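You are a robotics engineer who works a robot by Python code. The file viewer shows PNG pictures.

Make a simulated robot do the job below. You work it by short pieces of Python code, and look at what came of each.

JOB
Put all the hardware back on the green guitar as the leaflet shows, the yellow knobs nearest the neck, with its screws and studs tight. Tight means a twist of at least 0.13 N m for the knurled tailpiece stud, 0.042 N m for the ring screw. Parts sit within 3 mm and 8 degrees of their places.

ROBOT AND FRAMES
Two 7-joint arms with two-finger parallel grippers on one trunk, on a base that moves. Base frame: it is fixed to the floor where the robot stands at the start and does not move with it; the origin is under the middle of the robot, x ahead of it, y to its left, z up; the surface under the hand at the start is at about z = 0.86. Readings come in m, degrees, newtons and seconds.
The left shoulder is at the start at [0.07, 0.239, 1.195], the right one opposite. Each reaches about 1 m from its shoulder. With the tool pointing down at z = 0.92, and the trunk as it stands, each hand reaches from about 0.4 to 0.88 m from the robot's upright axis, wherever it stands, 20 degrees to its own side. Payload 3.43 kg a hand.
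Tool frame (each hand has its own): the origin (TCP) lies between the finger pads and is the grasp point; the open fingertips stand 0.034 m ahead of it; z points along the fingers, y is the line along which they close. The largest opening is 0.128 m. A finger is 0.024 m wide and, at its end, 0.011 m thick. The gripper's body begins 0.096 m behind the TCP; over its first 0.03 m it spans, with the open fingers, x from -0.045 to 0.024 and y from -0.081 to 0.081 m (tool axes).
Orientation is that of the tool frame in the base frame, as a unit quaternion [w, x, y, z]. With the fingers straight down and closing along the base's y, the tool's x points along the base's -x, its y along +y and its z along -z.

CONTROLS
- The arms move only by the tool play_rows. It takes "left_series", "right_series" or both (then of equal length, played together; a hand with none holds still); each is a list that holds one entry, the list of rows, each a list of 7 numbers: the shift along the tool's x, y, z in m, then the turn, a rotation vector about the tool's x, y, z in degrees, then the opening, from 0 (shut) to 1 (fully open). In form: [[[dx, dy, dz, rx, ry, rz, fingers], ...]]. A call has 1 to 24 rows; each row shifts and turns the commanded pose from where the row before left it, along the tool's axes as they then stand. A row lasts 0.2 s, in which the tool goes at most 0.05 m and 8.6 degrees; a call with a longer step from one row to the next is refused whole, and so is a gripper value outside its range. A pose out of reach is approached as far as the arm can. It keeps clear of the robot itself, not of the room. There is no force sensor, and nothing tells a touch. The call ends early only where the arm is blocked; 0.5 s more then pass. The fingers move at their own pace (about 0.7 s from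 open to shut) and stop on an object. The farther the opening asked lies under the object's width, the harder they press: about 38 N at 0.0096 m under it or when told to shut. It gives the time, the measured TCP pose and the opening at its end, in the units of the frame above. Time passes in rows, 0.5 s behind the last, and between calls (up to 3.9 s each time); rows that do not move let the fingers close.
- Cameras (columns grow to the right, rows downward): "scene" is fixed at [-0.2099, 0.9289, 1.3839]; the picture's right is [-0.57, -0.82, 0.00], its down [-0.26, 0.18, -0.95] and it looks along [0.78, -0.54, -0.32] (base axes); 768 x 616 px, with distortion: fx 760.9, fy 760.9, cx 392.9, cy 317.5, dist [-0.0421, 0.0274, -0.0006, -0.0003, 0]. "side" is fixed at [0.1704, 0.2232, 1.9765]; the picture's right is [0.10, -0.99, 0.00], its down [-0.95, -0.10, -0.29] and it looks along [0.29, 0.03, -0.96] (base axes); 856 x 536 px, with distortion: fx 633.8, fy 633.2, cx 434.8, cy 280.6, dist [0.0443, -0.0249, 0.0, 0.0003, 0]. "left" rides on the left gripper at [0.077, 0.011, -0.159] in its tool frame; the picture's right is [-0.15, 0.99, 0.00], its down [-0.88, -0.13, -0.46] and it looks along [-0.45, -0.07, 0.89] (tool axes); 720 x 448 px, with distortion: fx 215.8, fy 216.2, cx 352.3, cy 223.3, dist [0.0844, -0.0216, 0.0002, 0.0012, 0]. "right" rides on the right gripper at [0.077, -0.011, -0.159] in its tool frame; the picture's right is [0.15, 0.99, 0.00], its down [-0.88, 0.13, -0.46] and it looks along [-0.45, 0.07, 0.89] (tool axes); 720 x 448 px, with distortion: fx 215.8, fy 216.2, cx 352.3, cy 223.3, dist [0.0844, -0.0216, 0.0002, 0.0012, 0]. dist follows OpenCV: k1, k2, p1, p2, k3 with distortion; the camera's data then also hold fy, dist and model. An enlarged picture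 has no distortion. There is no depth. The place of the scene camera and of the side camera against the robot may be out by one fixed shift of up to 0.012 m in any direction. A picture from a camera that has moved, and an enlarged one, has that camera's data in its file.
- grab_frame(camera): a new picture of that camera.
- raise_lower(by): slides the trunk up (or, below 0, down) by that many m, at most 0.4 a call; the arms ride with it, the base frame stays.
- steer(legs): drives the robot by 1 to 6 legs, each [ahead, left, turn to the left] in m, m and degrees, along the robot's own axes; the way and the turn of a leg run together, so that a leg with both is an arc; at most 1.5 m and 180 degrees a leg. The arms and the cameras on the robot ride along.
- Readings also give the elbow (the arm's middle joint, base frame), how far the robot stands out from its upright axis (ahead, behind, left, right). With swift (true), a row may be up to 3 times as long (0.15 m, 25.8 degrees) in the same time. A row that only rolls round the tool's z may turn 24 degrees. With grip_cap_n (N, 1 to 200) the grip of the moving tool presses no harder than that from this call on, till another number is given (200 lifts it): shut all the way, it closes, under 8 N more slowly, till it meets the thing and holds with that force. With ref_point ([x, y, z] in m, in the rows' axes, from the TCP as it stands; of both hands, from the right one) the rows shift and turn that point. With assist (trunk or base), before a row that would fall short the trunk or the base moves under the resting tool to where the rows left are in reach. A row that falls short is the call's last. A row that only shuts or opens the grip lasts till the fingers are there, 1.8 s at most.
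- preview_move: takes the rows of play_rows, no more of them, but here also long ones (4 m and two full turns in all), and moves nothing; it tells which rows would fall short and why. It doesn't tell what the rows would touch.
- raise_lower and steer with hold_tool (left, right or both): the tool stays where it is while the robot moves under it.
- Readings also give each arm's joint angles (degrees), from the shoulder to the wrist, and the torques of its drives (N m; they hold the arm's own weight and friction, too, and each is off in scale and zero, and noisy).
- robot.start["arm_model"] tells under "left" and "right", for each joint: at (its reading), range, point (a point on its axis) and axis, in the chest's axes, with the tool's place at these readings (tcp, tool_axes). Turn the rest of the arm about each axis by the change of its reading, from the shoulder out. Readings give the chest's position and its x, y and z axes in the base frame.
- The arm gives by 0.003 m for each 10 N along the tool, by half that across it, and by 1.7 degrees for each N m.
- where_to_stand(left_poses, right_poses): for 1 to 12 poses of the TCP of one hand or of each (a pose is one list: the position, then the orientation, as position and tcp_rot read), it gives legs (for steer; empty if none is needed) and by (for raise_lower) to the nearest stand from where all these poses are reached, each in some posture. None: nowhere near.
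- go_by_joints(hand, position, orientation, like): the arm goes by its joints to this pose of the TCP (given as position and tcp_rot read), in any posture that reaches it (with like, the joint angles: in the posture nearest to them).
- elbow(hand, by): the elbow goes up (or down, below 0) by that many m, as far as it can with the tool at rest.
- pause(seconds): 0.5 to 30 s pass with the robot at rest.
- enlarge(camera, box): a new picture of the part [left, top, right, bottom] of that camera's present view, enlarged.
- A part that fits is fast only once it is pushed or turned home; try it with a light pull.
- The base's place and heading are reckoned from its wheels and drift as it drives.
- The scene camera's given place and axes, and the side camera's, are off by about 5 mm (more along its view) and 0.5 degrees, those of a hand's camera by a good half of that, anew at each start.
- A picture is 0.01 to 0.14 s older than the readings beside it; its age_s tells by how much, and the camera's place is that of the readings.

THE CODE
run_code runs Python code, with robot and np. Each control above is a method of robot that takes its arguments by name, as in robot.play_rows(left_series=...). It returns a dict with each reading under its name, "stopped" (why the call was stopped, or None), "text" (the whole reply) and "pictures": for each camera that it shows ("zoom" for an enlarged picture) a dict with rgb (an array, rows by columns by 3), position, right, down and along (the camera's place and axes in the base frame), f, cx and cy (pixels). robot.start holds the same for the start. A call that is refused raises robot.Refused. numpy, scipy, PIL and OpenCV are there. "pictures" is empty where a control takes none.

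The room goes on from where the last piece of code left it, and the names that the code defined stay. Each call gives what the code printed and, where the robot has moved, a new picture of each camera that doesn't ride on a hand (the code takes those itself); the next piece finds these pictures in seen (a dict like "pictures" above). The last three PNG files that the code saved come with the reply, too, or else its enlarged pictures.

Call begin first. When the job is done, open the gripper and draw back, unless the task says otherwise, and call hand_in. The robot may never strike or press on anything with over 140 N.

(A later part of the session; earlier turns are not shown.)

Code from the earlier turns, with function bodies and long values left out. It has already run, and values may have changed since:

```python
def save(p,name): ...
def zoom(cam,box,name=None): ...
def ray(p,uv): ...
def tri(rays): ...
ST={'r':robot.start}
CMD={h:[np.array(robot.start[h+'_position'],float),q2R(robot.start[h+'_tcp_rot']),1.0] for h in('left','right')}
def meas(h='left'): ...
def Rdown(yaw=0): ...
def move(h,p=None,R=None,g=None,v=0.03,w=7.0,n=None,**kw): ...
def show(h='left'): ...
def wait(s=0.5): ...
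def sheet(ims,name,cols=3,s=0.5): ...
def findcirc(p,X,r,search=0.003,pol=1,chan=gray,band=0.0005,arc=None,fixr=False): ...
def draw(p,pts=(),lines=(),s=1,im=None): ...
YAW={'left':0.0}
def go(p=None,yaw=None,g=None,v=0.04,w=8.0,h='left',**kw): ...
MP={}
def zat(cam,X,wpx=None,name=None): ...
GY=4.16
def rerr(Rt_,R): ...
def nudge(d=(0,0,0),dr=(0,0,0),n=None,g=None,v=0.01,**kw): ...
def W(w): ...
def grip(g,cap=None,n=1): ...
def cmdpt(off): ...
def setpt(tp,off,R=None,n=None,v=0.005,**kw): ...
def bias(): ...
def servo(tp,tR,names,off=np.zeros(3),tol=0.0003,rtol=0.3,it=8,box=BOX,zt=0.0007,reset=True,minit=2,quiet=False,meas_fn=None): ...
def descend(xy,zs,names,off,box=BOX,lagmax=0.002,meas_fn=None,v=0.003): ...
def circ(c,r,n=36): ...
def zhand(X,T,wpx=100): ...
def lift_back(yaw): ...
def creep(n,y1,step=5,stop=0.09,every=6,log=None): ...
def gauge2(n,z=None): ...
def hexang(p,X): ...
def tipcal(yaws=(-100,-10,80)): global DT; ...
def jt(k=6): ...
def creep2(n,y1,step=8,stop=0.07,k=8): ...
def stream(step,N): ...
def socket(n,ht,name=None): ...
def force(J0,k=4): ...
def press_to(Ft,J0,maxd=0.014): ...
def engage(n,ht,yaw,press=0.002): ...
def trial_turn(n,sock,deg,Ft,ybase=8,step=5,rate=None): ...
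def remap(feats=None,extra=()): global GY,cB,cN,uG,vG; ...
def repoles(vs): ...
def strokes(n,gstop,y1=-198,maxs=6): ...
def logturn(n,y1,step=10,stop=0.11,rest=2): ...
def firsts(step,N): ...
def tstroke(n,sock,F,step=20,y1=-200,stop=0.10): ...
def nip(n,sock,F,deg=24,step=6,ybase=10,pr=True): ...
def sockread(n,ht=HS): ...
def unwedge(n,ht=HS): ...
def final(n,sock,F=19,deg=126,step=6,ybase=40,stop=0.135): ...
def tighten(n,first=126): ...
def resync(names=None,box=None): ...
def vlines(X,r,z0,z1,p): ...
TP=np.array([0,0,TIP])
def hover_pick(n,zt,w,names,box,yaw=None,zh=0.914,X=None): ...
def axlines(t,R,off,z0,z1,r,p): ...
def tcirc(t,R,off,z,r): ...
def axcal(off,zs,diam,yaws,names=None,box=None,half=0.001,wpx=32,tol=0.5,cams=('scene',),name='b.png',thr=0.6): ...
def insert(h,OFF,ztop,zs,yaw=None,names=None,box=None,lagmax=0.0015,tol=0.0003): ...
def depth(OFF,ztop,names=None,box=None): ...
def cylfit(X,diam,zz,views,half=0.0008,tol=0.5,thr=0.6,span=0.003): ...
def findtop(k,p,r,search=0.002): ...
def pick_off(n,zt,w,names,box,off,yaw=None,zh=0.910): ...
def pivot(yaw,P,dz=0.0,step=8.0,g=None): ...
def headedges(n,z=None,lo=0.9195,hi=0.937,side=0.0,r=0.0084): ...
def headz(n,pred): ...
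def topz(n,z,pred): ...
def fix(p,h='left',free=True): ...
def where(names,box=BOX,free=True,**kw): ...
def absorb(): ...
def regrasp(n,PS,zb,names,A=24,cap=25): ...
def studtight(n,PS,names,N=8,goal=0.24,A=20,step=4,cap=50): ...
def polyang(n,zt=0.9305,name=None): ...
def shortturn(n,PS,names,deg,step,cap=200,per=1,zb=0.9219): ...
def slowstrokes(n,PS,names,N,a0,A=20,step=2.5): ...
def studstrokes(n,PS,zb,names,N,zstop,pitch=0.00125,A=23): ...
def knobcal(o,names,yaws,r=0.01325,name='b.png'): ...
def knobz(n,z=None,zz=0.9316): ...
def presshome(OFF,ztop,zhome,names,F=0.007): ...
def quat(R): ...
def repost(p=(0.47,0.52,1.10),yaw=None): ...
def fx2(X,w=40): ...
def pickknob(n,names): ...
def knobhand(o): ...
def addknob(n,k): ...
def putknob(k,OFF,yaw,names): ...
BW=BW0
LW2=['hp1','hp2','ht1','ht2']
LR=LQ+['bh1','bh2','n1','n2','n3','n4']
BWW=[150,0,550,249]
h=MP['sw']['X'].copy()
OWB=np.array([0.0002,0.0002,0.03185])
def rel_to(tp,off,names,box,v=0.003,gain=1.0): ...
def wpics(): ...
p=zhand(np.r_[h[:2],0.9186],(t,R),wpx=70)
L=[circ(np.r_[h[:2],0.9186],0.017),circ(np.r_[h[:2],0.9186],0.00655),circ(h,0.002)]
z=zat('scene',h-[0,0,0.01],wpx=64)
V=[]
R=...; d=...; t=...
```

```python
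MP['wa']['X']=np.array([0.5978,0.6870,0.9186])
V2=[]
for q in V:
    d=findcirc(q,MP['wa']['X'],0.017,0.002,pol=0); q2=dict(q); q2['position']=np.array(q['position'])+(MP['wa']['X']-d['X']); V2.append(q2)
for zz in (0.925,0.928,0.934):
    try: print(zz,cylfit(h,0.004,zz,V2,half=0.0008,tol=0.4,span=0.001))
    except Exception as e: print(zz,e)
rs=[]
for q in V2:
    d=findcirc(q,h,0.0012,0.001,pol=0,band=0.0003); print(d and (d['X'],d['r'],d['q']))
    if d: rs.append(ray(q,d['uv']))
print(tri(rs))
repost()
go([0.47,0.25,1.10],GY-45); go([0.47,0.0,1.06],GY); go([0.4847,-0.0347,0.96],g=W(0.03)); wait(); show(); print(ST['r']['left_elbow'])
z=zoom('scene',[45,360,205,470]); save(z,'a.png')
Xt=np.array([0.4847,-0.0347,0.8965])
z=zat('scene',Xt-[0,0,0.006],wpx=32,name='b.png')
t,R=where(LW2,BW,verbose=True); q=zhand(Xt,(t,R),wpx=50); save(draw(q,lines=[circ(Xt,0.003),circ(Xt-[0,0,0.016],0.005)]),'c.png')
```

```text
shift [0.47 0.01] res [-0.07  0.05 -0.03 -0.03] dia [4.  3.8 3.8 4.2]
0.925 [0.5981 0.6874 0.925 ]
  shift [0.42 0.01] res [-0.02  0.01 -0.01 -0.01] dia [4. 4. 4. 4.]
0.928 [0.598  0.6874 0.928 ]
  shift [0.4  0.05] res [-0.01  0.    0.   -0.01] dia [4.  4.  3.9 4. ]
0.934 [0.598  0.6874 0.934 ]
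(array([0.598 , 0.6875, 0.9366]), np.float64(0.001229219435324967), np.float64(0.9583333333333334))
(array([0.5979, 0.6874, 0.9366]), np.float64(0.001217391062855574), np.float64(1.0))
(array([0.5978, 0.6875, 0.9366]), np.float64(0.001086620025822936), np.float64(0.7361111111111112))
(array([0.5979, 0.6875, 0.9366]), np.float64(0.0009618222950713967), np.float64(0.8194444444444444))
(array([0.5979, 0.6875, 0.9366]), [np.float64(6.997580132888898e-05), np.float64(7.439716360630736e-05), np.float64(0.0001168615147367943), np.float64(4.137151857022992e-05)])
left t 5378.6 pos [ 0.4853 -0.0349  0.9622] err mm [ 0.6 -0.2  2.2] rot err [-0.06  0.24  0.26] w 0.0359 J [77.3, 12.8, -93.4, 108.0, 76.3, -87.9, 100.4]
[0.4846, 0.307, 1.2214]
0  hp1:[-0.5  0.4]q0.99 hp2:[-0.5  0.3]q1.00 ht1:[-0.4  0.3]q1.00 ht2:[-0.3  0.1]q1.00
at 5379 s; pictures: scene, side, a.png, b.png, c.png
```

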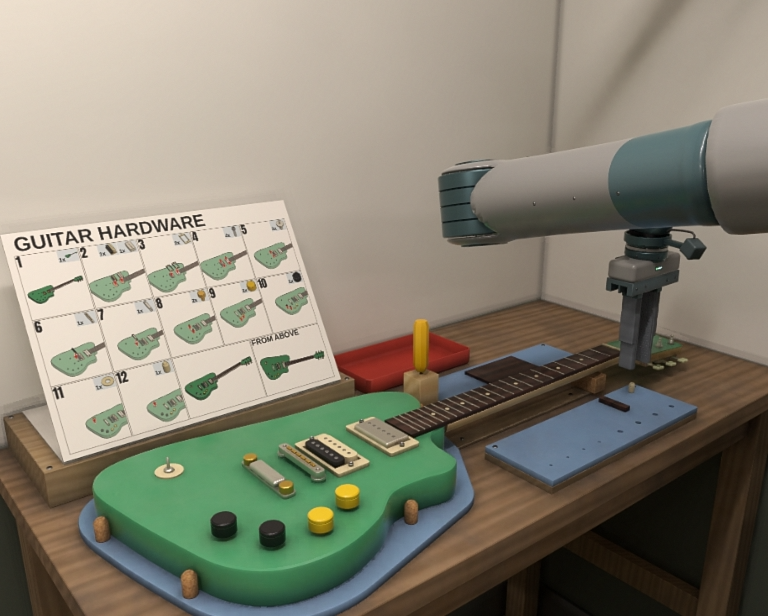

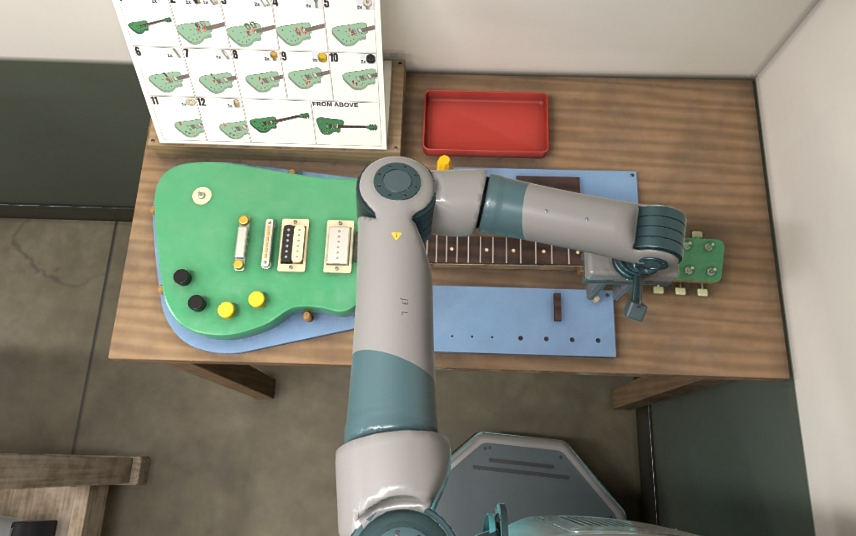

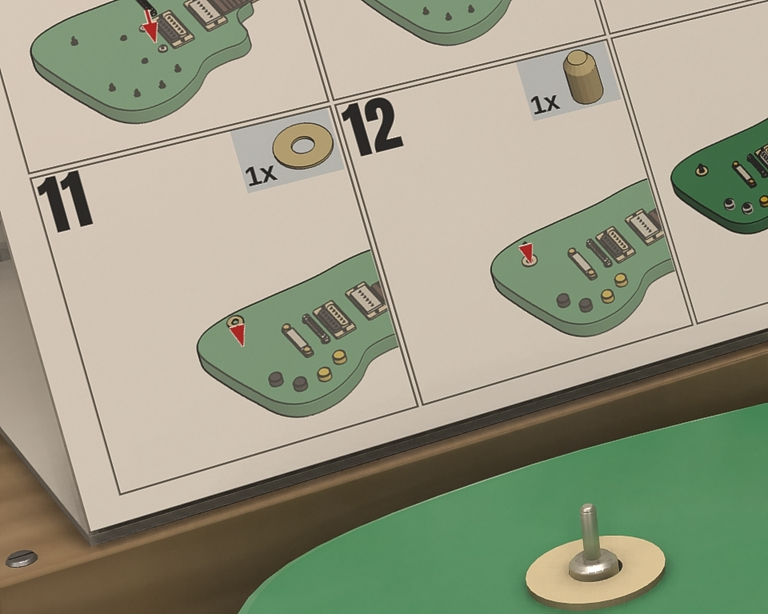

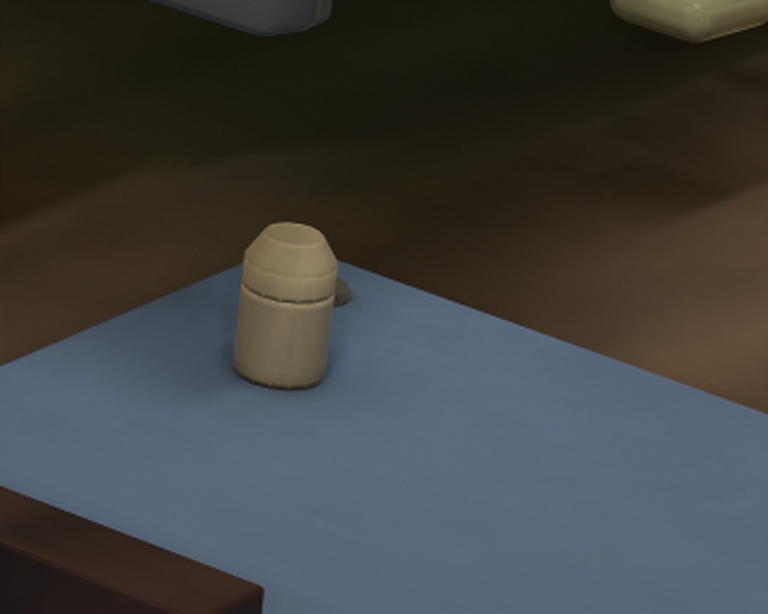

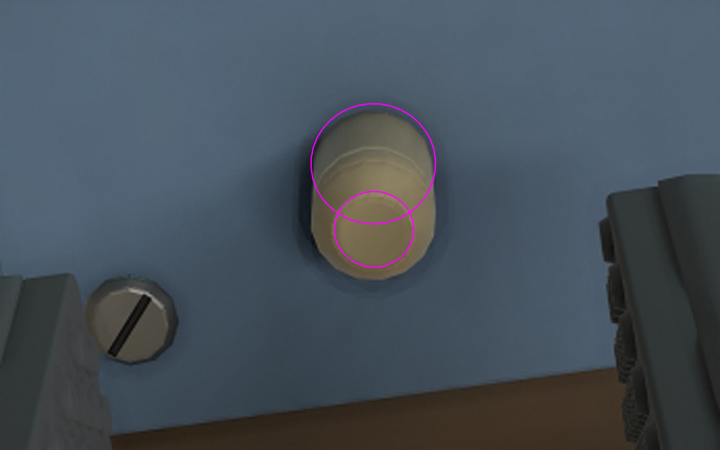

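```python
MP['sw']['X']=np.array([0.59795,0.68745,0.9366]); h=MP['sw']['X'].copy()
d=findcirc(q,Xt,0.003,0.001,pol=0,band=0.0004); print(d)
MP['tip']=dict(X=Xt.copy(),r=0.003)
resync(); move('left',R=Rdown(YAW['left']))
t,R=pick_off('tip',0.8845,0.024,LW2,BW,np.zeros(2),yaw=GY,zh=0.905)
print(t+R@TP)
q=zhand(Xt,(t,R),wpx=60); save(draw(q,lines=[circ(Xt,0.003),circ(Xt-[0,0,0.016],0.0048)]),'c.png')
z=zat('scene',Xt-[0,0,0.006],wpx=48,name='b.png')
```

```text
{'X': array([ 0.4857, -0.0349,  0.8965]), 'r': np.float64(0.003102260895918886), 'q': np.float64(0.5972222222222222), 'uv': array([371.3668, 241.4928]), 'st': 2.4431662559509277}
resync [1.4 0.5 1. ] [-0.06  0.35  0.37]
  servo 3 e [0.42 1.65 0.69] rot [ 0.4  -0.2   0.12] b [-1.52 -1.13 -1.14] 3 0.09
  servo 6 e [ 0.01 -0.79  0.07] rot [-0.04  0.13  0.05] b [-0.41  0.52 -0.47] 3 0.15
[ 0.4847 -0.0339  0.8844]
at 5402 s; pictures: scene, side, c.png, b.png
```

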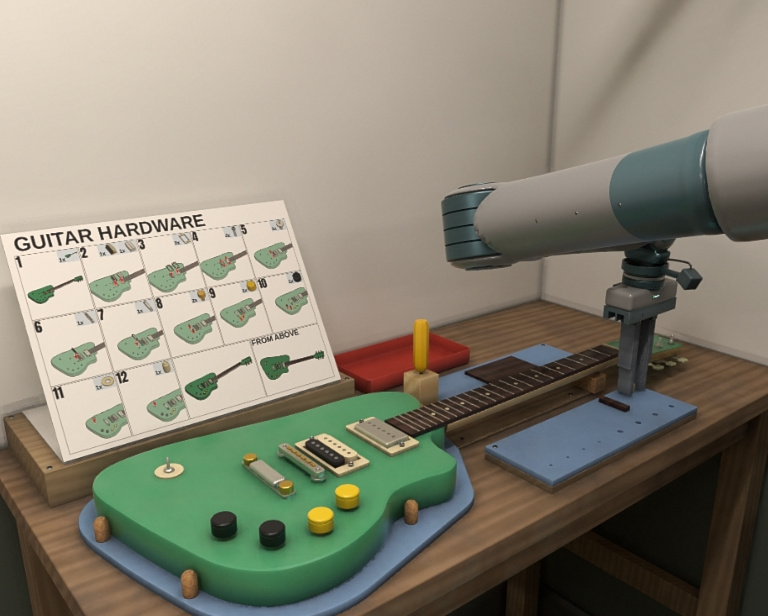

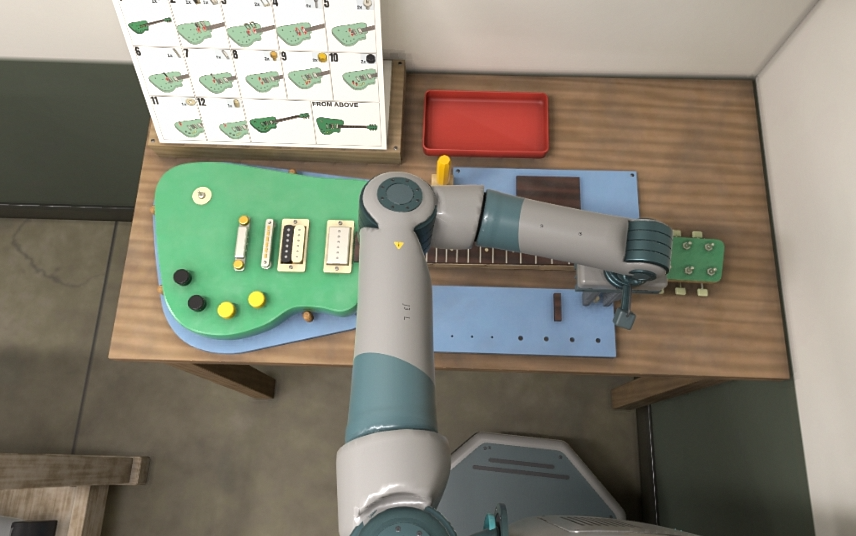

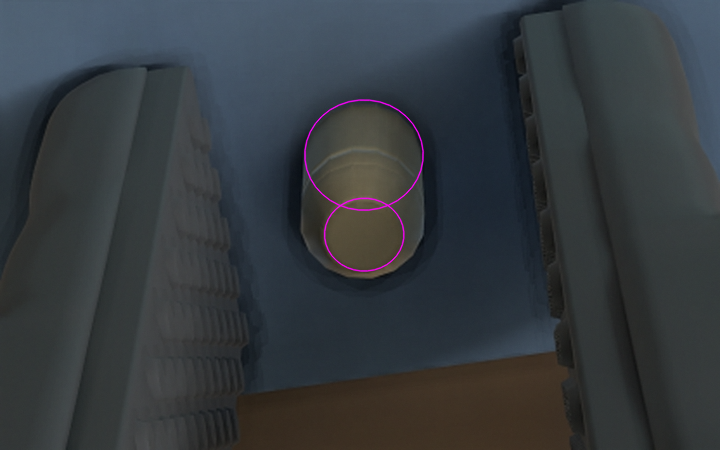

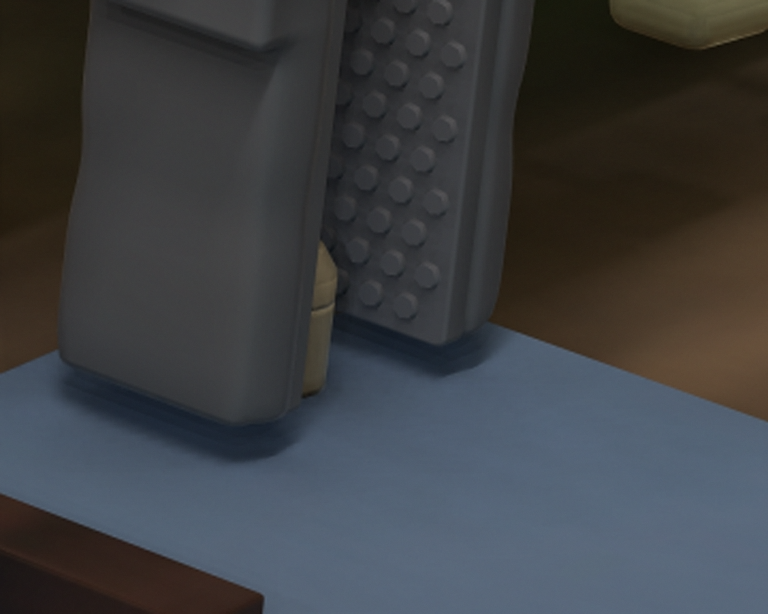

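```python
nudge([0,-0.0005,0],v=0.002); wait(); t,R=where(LW2,BW); print(t+R@TP)
print(grip(W(0.015))); print(grip(0,7)); print(grip(0,20))
t,R=where(LW2,BW,free=False); T0=(t,R); a=t+R@TP; print(a, 'tip bottom in tool',R.T@(np.r_[Xt[:2],0.8804]-t))
q=zhand(Xt,(t,R),wpx=50); q0=q
nudge([0,0,0.012],v=0.004); wait(); t,R=where(LW2,BW); print(t+R@TP,ST['r']['left_gripper_width'])
q=zhand(t+R@[0,0,0.0216],(t,R),wpx=50)
zb=T0[0][2]-0.8804
sheet([draw(q0,lines=[tcirc(*T0,np.zeros(3),zb-0.016,0.003),tcirc(*T0,np.zeros(3),zb,0.0048)]),draw(q,lines=[tcirc(t,R,np.zeros(3),zb-0.016,0.003),tcirc(t,R,np.zeros(3),zb,0.0048)])],'c.png',cols=2,s=1)
z=zat('scene',Xt-[0,0,0.002],wpx=48,name='b.png')
```

```text
[ 0.4845 -0.0348  0.8845]
0.0155
0.0092
0.009
[ 0.4841 -0.0346  0.8849] tip bottom in tool [-0.0006 -0.0002  0.0382]
[ 0.4846 -0.0344  0.8964] 0.009
at 5408 s; pictures: scene, side, c.png, b.png
```

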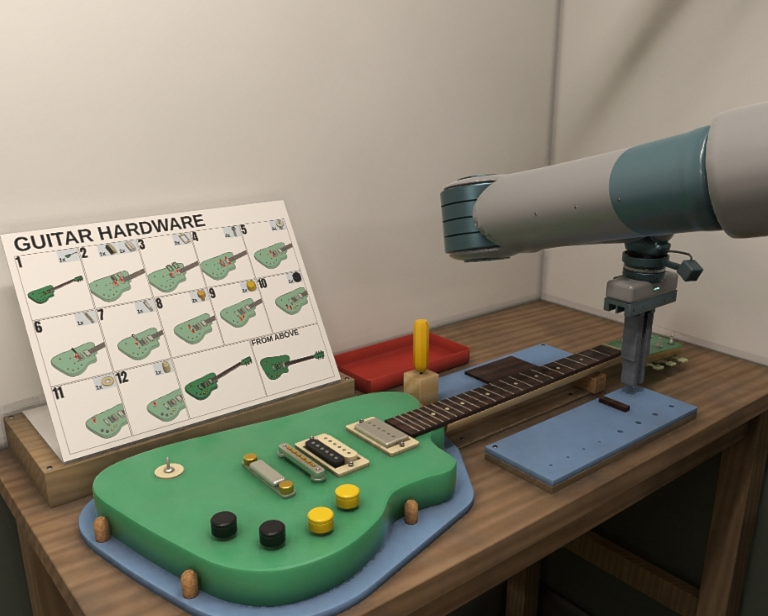

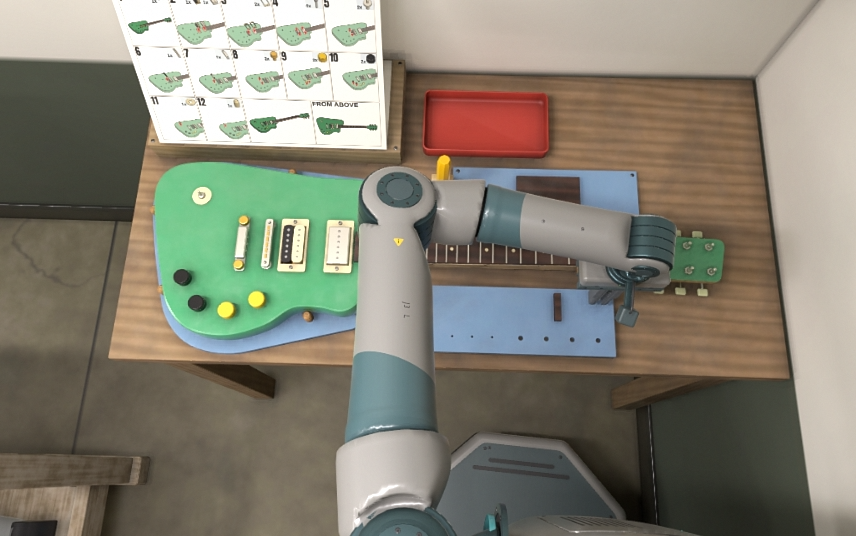

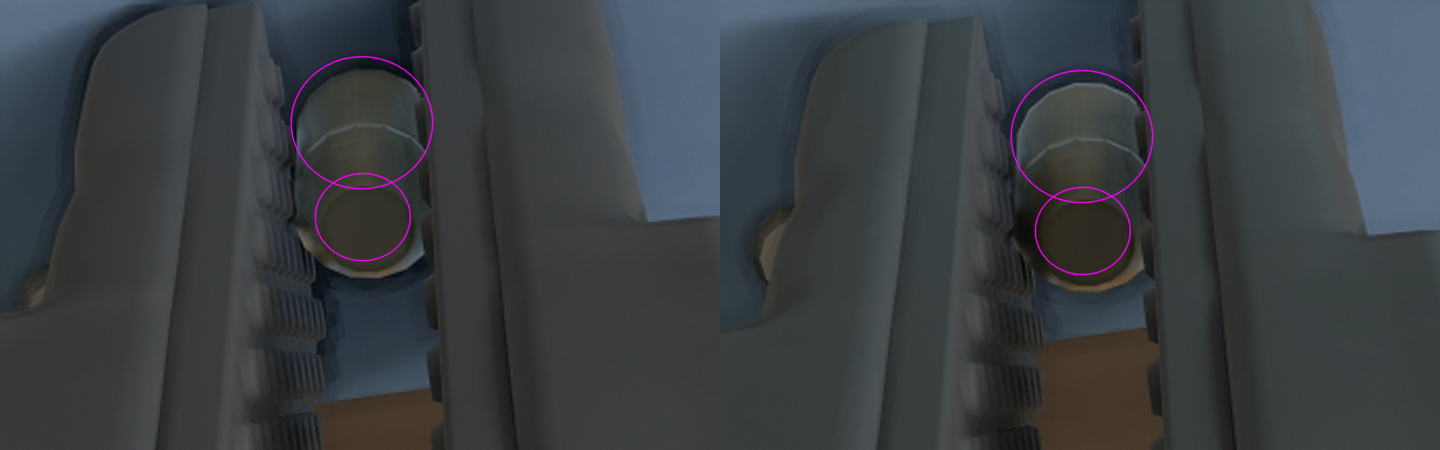

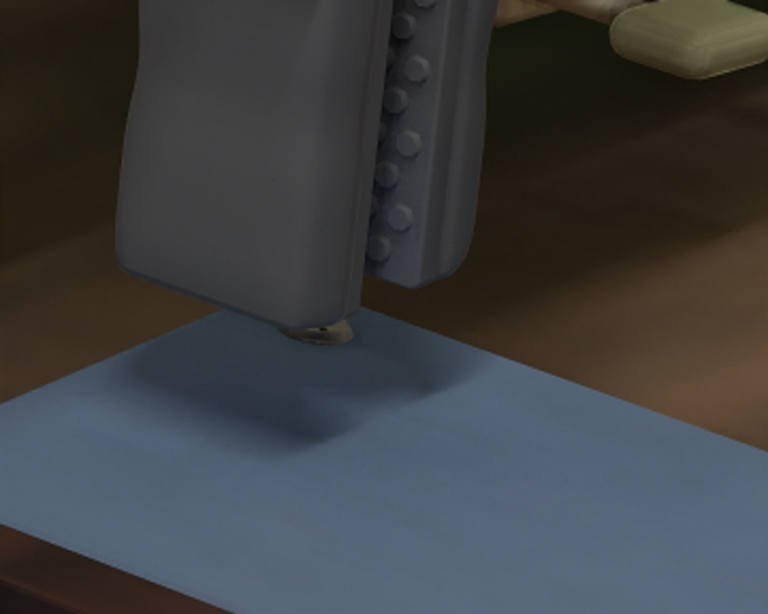

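```python
go(np.r_[CMD['left'][0][:2],1.06]); go([0.50,0.40,1.06]); go([0.575,0.66,1.04]); 
OT=np.array([-0.0007,0.0,0.0382])
print(grip(0,200))
yw=-16.6
go([h[0],h[1],0.992],yw); wait(); resync(); move('left',R=Rdown(YAW['left'])); wait(); show()
LS=LR+['wa']
t,R=where(LS,BWW,verbose=True); print(t+R@OT)
q=zhand(t+R@[0,0,0.03],(t,R),wpx=44)
L=[tcirc(t,R,OT,0.0382,0.00475),tcirc(t,R,OT,0.0282,0.00475),tcirc(t,R,OT,0.0252,0.00475),tcirc(t,R,OT,0.0222,0.003)]
sheet([q,draw(q,lines=L)],'c.png',cols=2,s=1)
z=zat('scene',t+R@OT-[0,0,0.004],wpx=56); save(draw(z,lines=L+[circ(h-[0,0,0.001],0.002)]),'b.png')
```

```text
0.0085
resync [ 1.1 -0.9 -0.1] [ 0.17 -0.18 -0.28]
left t 5423.8 pos [0.5989 0.6861 0.994 ] err mm [-0.1   -0.425  0.05 ] rot err [-0.24 -0.08  0.2 ] w 0.0085 J [79.6, 66.8, -87.0, 61.2, 89.7, -82.1, -22.3]
0  Zc0:[-0.6 -1.1]q0.86 Zc3:[-0.6 -1.1]q0.88 Zb0:[-0.5 -1.2]q0.92 Zb3:[-0.5 -1.1]q0.88 Zc2:[-0.6 -1.3]q0.76 Zb2:[-0.6 -1.2]q0.96 bh1:[-0.6 -0.8]q0.85 bh2:[-0.5 -0.7]q0.90 wa:[-0.6 -0.9]q0.58
[0.6    0.6872 0.9553]
at 5424 s; pictures: scene, side, c.png, b.png
```

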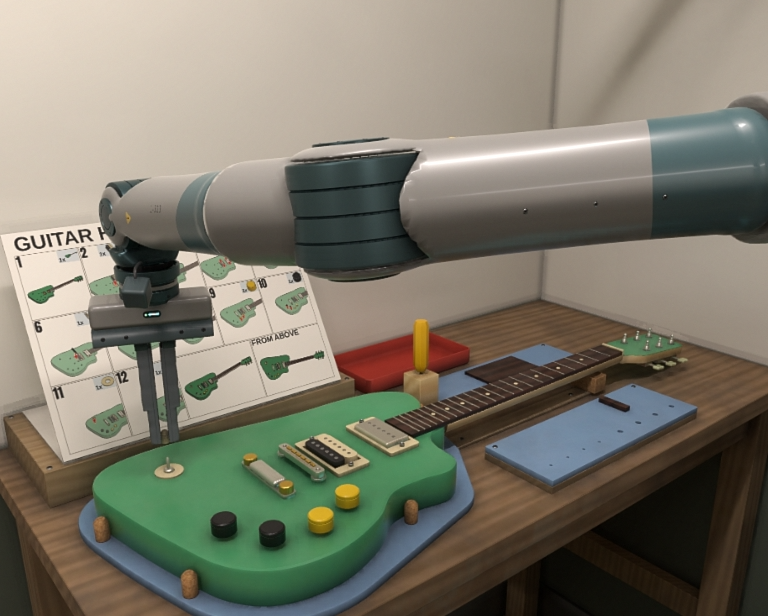

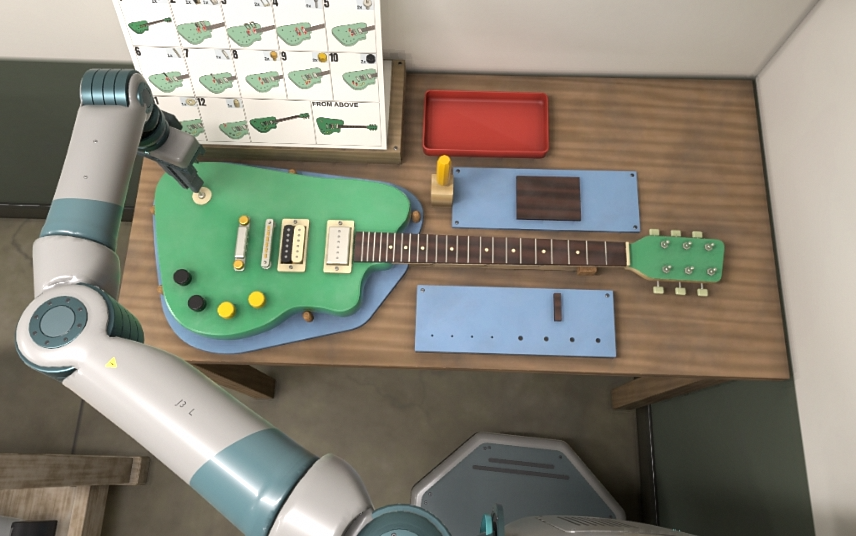

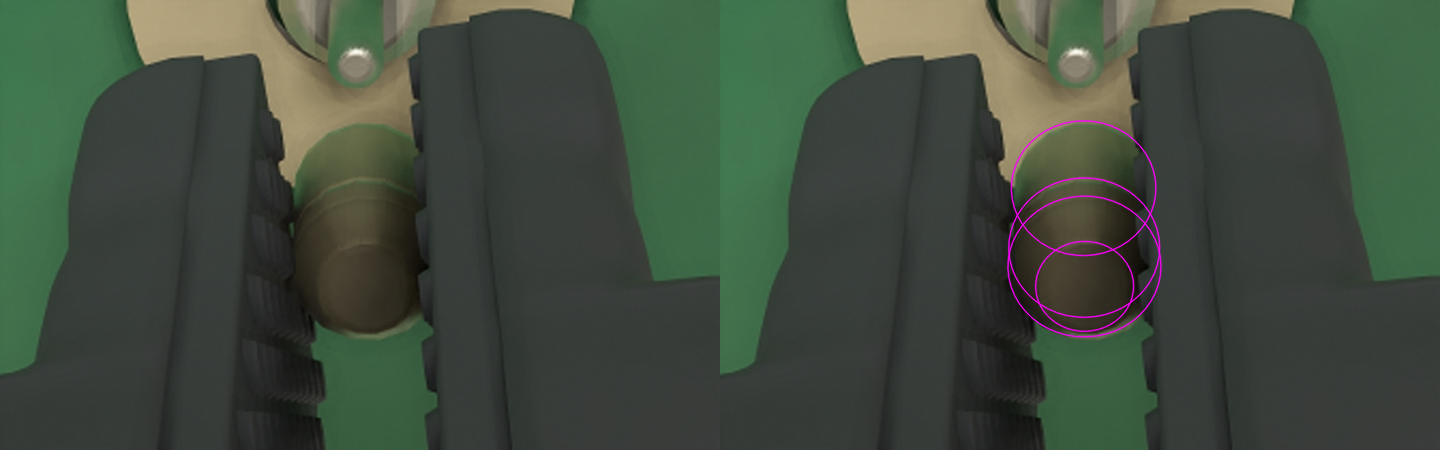

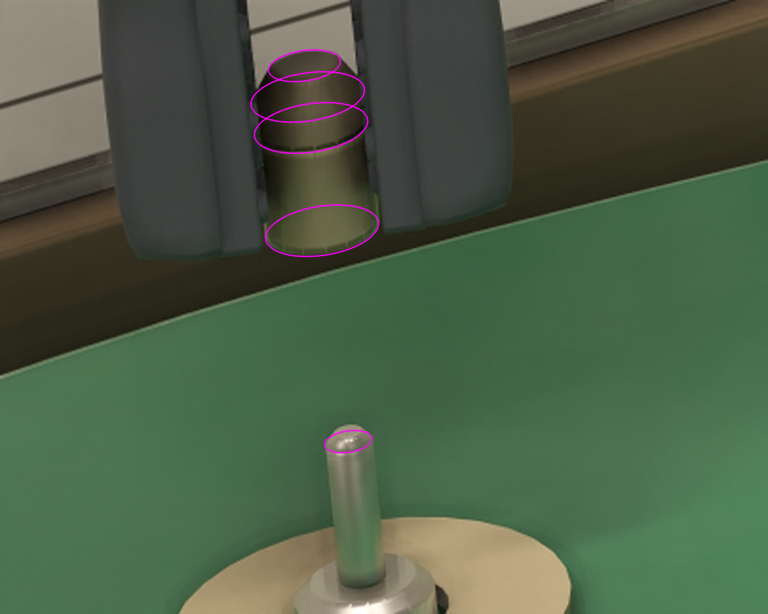

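```python
BS=[130,20,510,256]; Rt=Rdown(yw)
def tpics(free=False):
    t,R=where(LS,BS,free=free); a=t+R@OT; print('at',a,'dev',((a-h)*1e3).round(2),'b',((a-cmdpt(OT))*1e3).round(2),'tilt',rerr(R,Rt).round(2),ST['p']['used'],'w',ST['r']['left_gripper_width'])
    q=zhand(t+R@[0,0,0.04],(t,R),wpx=70)
    L=[tcirc(t,R,OT,0.0382,0.00475),tcirc(t,R,OT,0.0282,0.00475),tcirc(t,R,OT,0.0222,0.003)]
    sheet([q,draw(q,lines=L+[circ(MP['wa']['X'],0.017),circ(np.r_[h[:2],0.9216],0.002)])],'c.png',cols=2,s=1)
    z=zat('scene',h-[0,0,0.002],wpx=48); save(draw(z,lines=L+[circ(h-[0,0,0.001],0.002)]),'b.png'); return a
servo([h[0],h[1],h[2]+0.005],Rt,LS,OT,box=BS,minit=3,it=4,tol=0.0004)
servo([h[0],h[1],h[2]+0.0018],Rt,LS,OT,box=BS,minit=3,it=8,tol=0.0003,reset=False)
tpics(True)
```

```text
servo 0 e [ -2.02   0.2  -13.67] rot [0.27 0.08 0.17] b [ 0.3   0.93 -0.48] 12 0.52
  servo 1 e [ 0.48  0.11 -0.19] rot [0.21 0.08 0.02] b [-0.18  0.82 -0.28] 9 0.4
  servo 2 e [ 0.69 -0.26  0.3 ] rot [0.21 0.08 0.03] b [-0.63  1.14 -0.69] 9 0.44
  servo 3 e [ 0.1  -0.45  0.01] rot [-0.23 -0.18  0.12] b [-0.27  1.41 -0.49] 9 0.34
  servo 0 e [ 0.1  -0.41 -3.16] rot [-0.23 -0.18  0.12] b [-0.27  1.37 -0.52] 9 0.32
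  servo 1 e [0.04 0.11 0.83] rot [-0.1  -0.1   0.12] b [-0.23  0.96 -1.32] 8 0.31
  servo 2 e [-0.11  0.58  0.  ] rot [-0.14 -0.06  0.04] b [-0.09  0.47 -0.65] 9 0.43
  servo 3 e [-1.03  0.76  0.31] rot [-0.14 -0.09  0.12] b [ 0.85  0.19 -0.96] 8 0.38
  servo 4 e [-0.1   0.23  0.02] rot [-0.24 -0.08  0.11] b [ 0.01  0.6  -0.75] 9 0.22
at [0.598  0.6872 0.9384] dev [ 0.1  -0.24  1.77] b [ 0.01  0.6  -0.76] tilt [ 0.24  0.08 -0.11] ['Zc0', 'Zc3', 'Zb0', 'Zb3', 'Zb5', 'Zc2', 'Zb2', 'bh1', 'bh2'] w 0.0085
at 5435 s; pictures: scene, side, c.png, b.png
```

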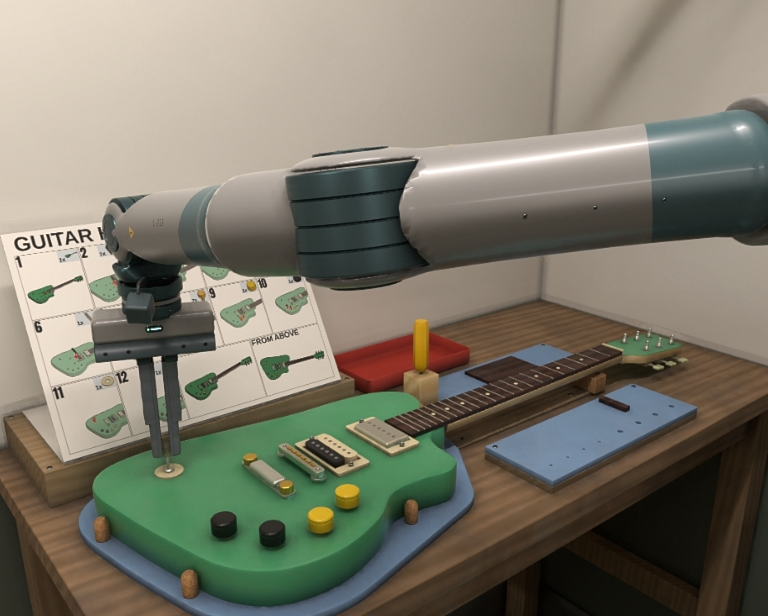

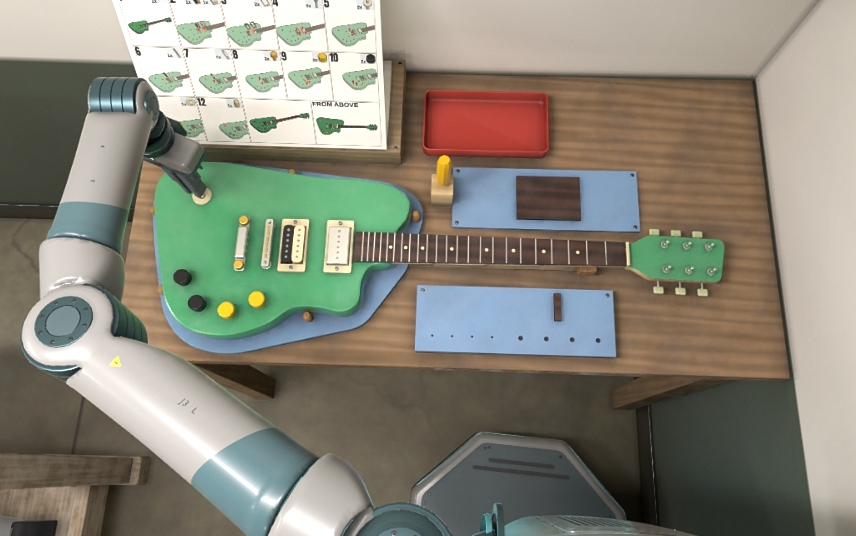

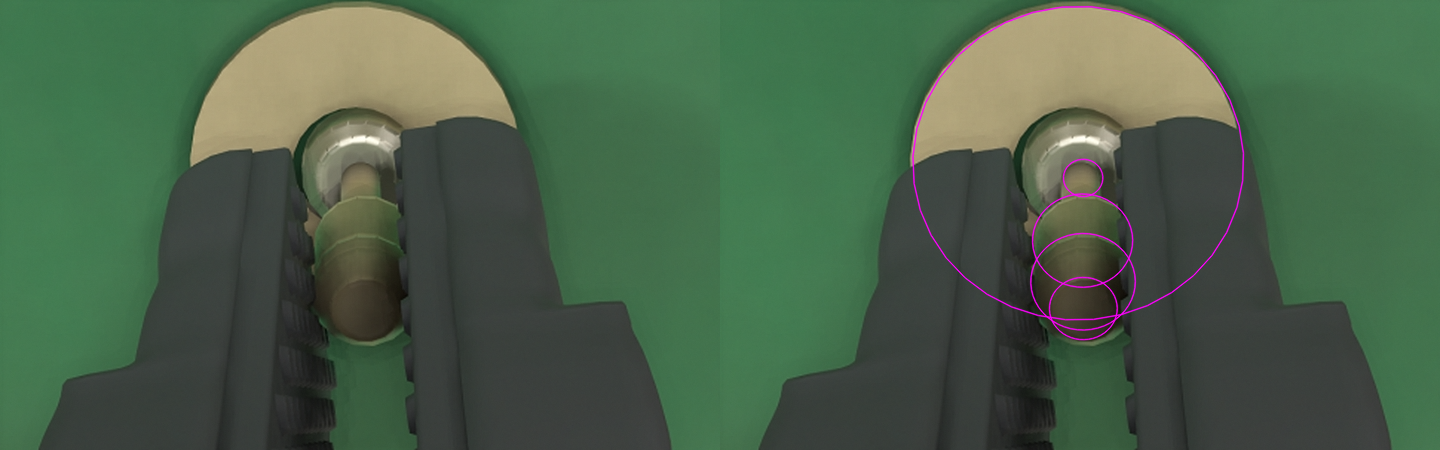

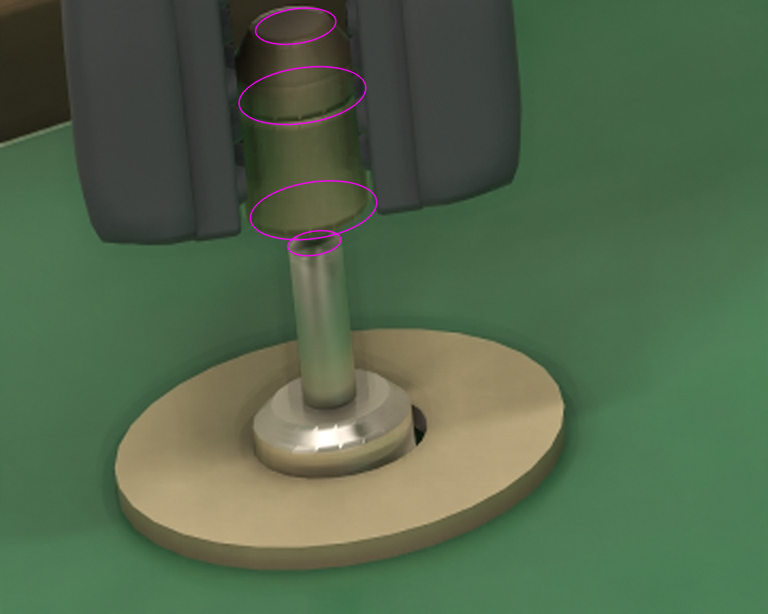

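```python
t,R,ok=descend(h,[h[2]-z for z in (0.001,0.003,0.005,0.007,0.009,0.011,0.013)],LS,OT,BS,lagmax=0.002)
tpics()
```

```text
z cmd 0.9356 act 0.9354 dev [ 0.29 -0.79 -0.2 ] tilt [-0.22 -0.02 -0.05] w 0.0085 8
  z cmd 0.9336 act 0.9342 dev [ 0.44 -0.7   0.55] tilt [-0.28  0.01  0.01] w 0.0085 8
  z cmd 0.9316 act 0.9323 dev [ 0.36 -0.88  0.7 ] tilt [-0.15 -0.03 -0.01] w 0.0085 8
  z cmd 0.9296 act 0.9302 dev [ 0.12 -0.78  0.56] tilt [-0.09 -0.03  0.02] w 0.0085 7
  z cmd 0.9276 act 0.9277 dev [ 0.12 -0.55  0.06] tilt [-0.18 -0.1   0.03] w 0.0085 7
  z cmd 0.9256 act 0.9258 dev [-0.4  -0.55  0.22] tilt [-0.26  0.01 -0.05] w 0.0085 7
  z cmd 0.9236 act 0.9254 dev [ 0.15 -0.84  1.76] tilt [-0.22 -0.04 -0.05] w 0.0085 7
at [0.5981 0.6866 0.9254] dev [  0.16  -0.83 -11.22] b [ 0.09 -0.03  0.97] tilt [ 0.19  0.09 -0.14] ['Zc0', 'Zb0', 'Zb3', 'Zc2', 'Zb2', 'bh1', 'bh2'] w 0.0085
at 5443 s; pictures: scene, side, c.png, b.png
```

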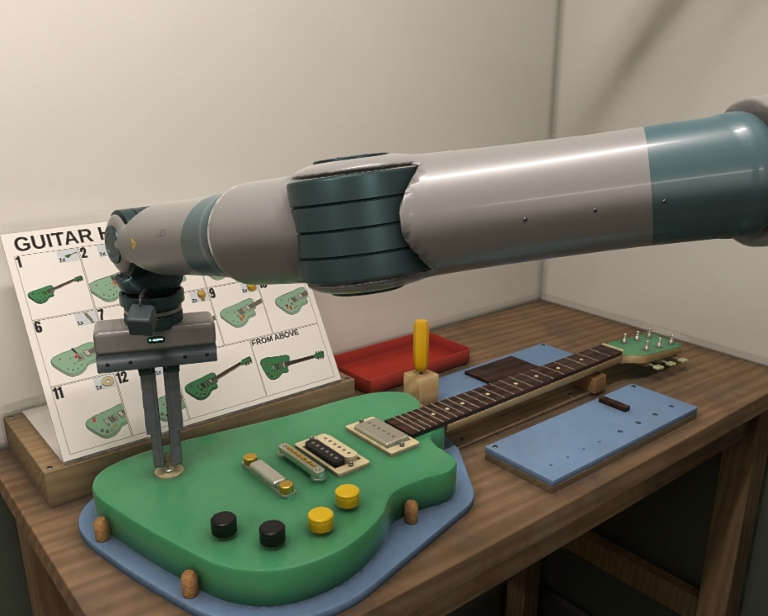

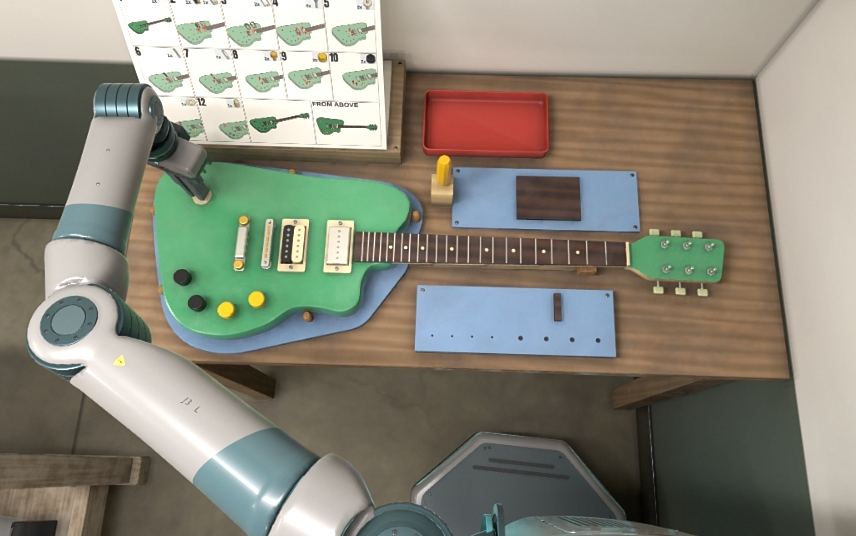

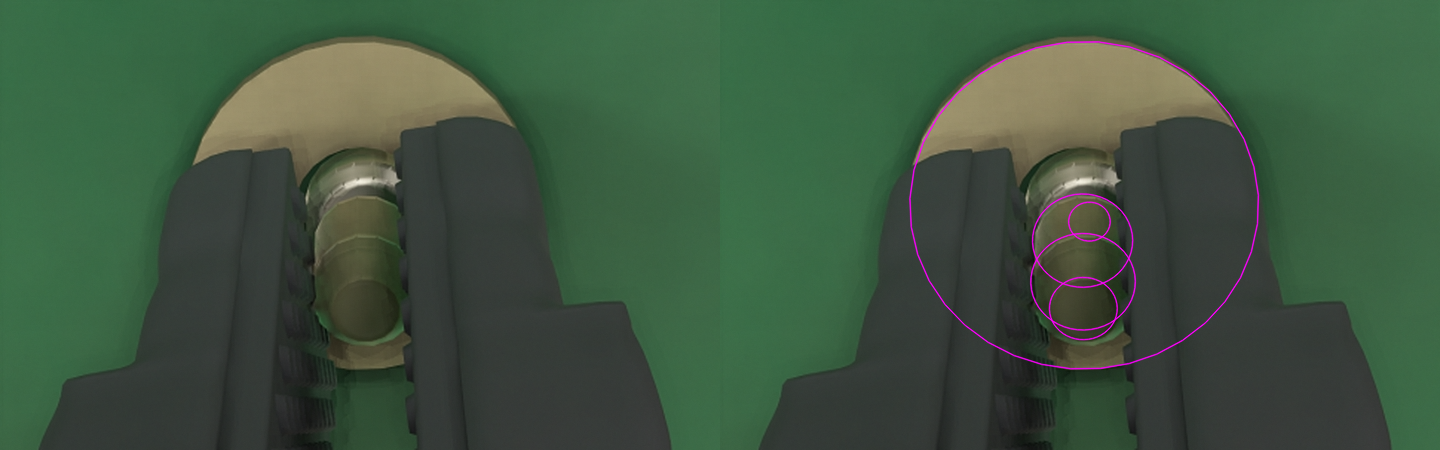

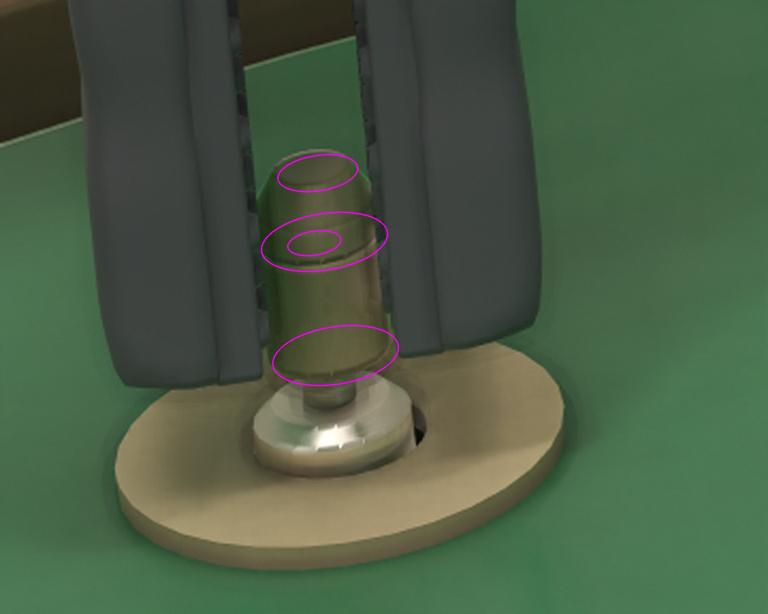

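```python
def tipz():
    t,R=where(LS,BS,free=False); a=t+R@OT
    z=zat('scene',h-[0,0,0.002],wpx=48); print('  hand est',a.round(4),'lag %.1f'%((a-cmdpt(OT)-bias())[2]*1e3),'meas z',meas('left')[0][2],'w',ST['r']['left_gripper_width']); return a,z
Z=[]
a,z=tipz(); Z.append(z); z0=a[2]
for F in (0.005,0.008):
    setpt(np.r_[cmdpt(OT)[:2],z0-F-bias()[2]],OT,v=0.003); wait(); a,z=tipz(); Z.append(z)
z1=a[2]
setpt(np.r_[cmdpt(OT)[:2],z1-0.001-bias()[2]],OT,v=0.004); wait(); a,z=tipz(); Z.append(z); z1=a[2]
setpt(np.r_[cmdpt(OT)[:2],z1+0.0028-bias()[2]],OT,v=0.002); wait(); a,z=tipz(); Z.append(z)
sheet([draw(z,lines=[circ(np.r_[h[:2],zz],r) for zz,r in((0.9266,0.00475),(0.9426,0.003))])[100:520,180:480] for z in Z],'b.png',cols=5,s=1)
```

```text
hand est [0.5981 0.6866 0.9254] lag 1.8 meas z 0.9634 w 0.0085
Traceback (most recent call last):
  File "code149", line 8, in where
    t,R=_where(names,box,free,**kw); d=t-(meas('left')[0]-BIAS)
        ~~~~~~^^^^^^^^^^^^^^^^^^^^^
  File "code66", line 13, in where
    t,R=locate(p,[n for n in names if inview(p,MP[n]['X'],3) and not hidden(p,MP[n]['X'])],**kw); ST['p']=p; return t,R
        ~~~~~~^^^^^^^^^^^^^^^^^^^^^^^^^^^^^^^^^^^^^^^^^^^^^^^^^^^^^^^^^^^^^^^^^^^^^^^^^^^^^^^^^^
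  File "code39", line 3, in locate
    O=detect([p],names,search=search,band=0.0005,verbose=verbose,qmin=0.55)
  File "code45", line 12, in detect
    else: d=findcirc(p,X,r,search,pol=1 if n in F else 0,band=band)
                                           ^^^^^^
TypeError: argument of type 'float' is not iterable
at 5444 s; pictures: scene, side, 10183_zoom.png, 10184_zoom.png, 10187_zoom.png
```

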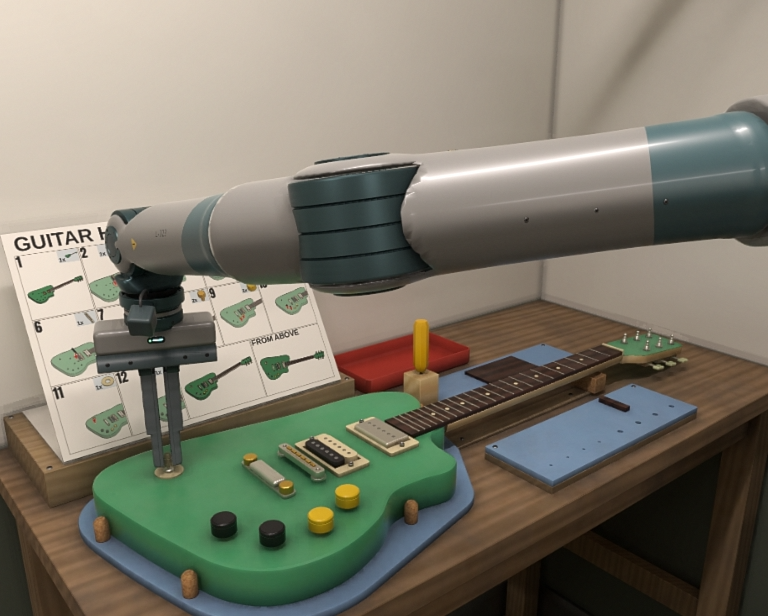

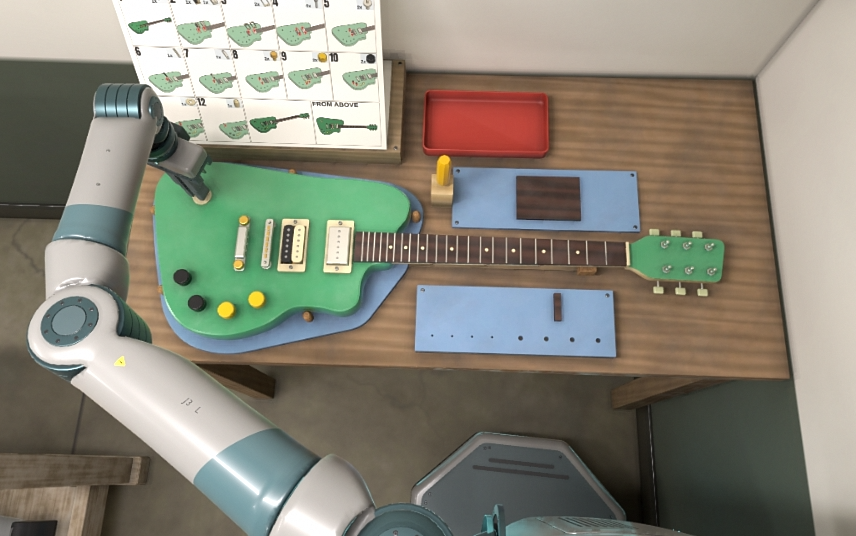

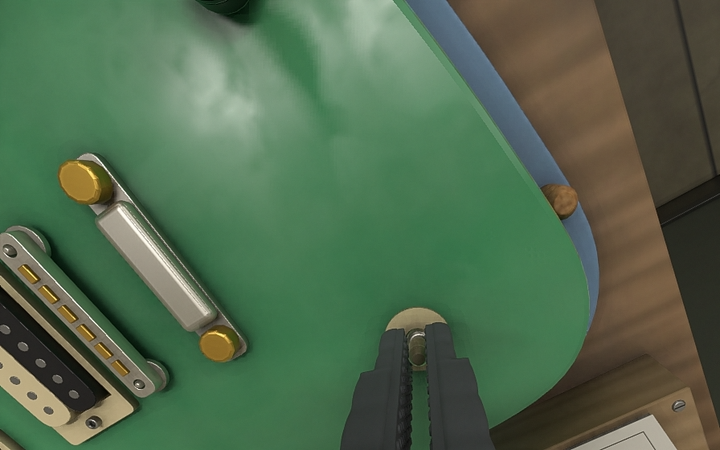

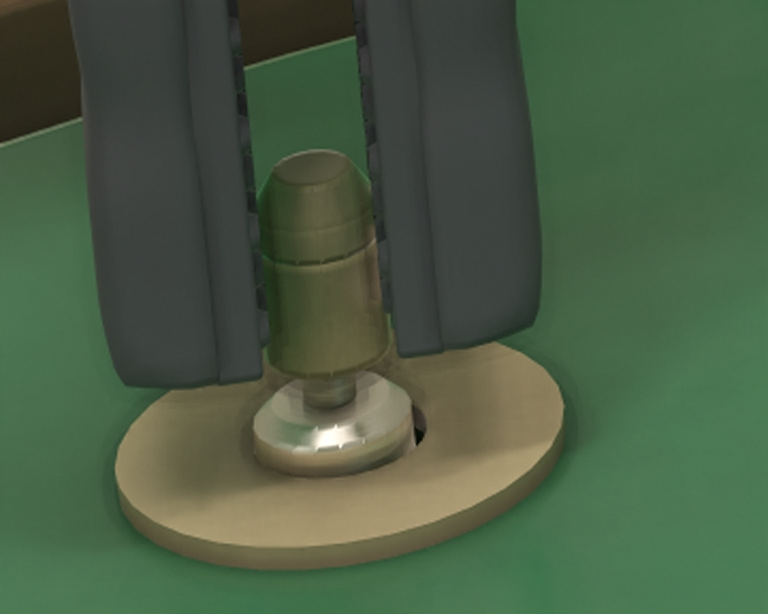

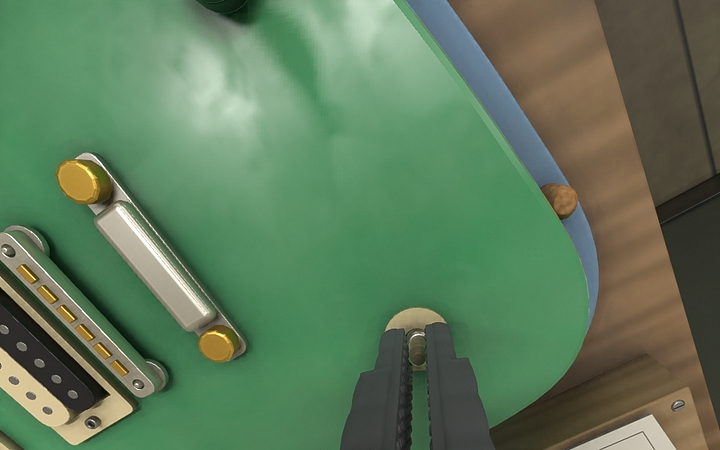

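```python
F={}
ZZ=[z]
a,z=tipz(); ZZ.append(z)
setpt(np.r_[cmdpt(OT)[:2],z0-0.008-bias()[2]],OT,v=0.003); wait(); a,z=tipz(); ZZ.append(z)
z1=a[2]
setpt(np.r_[cmdpt(OT)[:2],z1-0.001-bias()[2]],OT,v=0.004); wait(); a,z=tipz(); ZZ.append(z); z1=a[2]
setpt(np.r_[cmdpt(OT)[:2],z1+0.0028-bias()[2]],OT,v=0.002); wait(); a,z=tipz(); ZZ.append(z)
sheet([draw(z,lines=[circ(np.r_[h[:2],zz],r) for zz,r in((0.9266,0.00475),(0.9426,0.003))])[100:520,180:480] for z in ZZ],'b.png',cols=5,s=1)
```

```text
  hand est [0.5981 0.6866 0.925 ] lag 4.6 meas z 0.9628 w 0.0085
  hand est [0.5981 0.6865 0.9249] lag 7.5 meas z 0.9627 w 0.0085
  hand est [0.5981 0.6866 0.9253] lag 1.4 meas z 0.963 w 0.0085
  hand est [0.5976 0.687  0.9264] lag -1.6 meas z 0.964 w 0.0085
at 5447 s; pictures: scene, side, b.png
```

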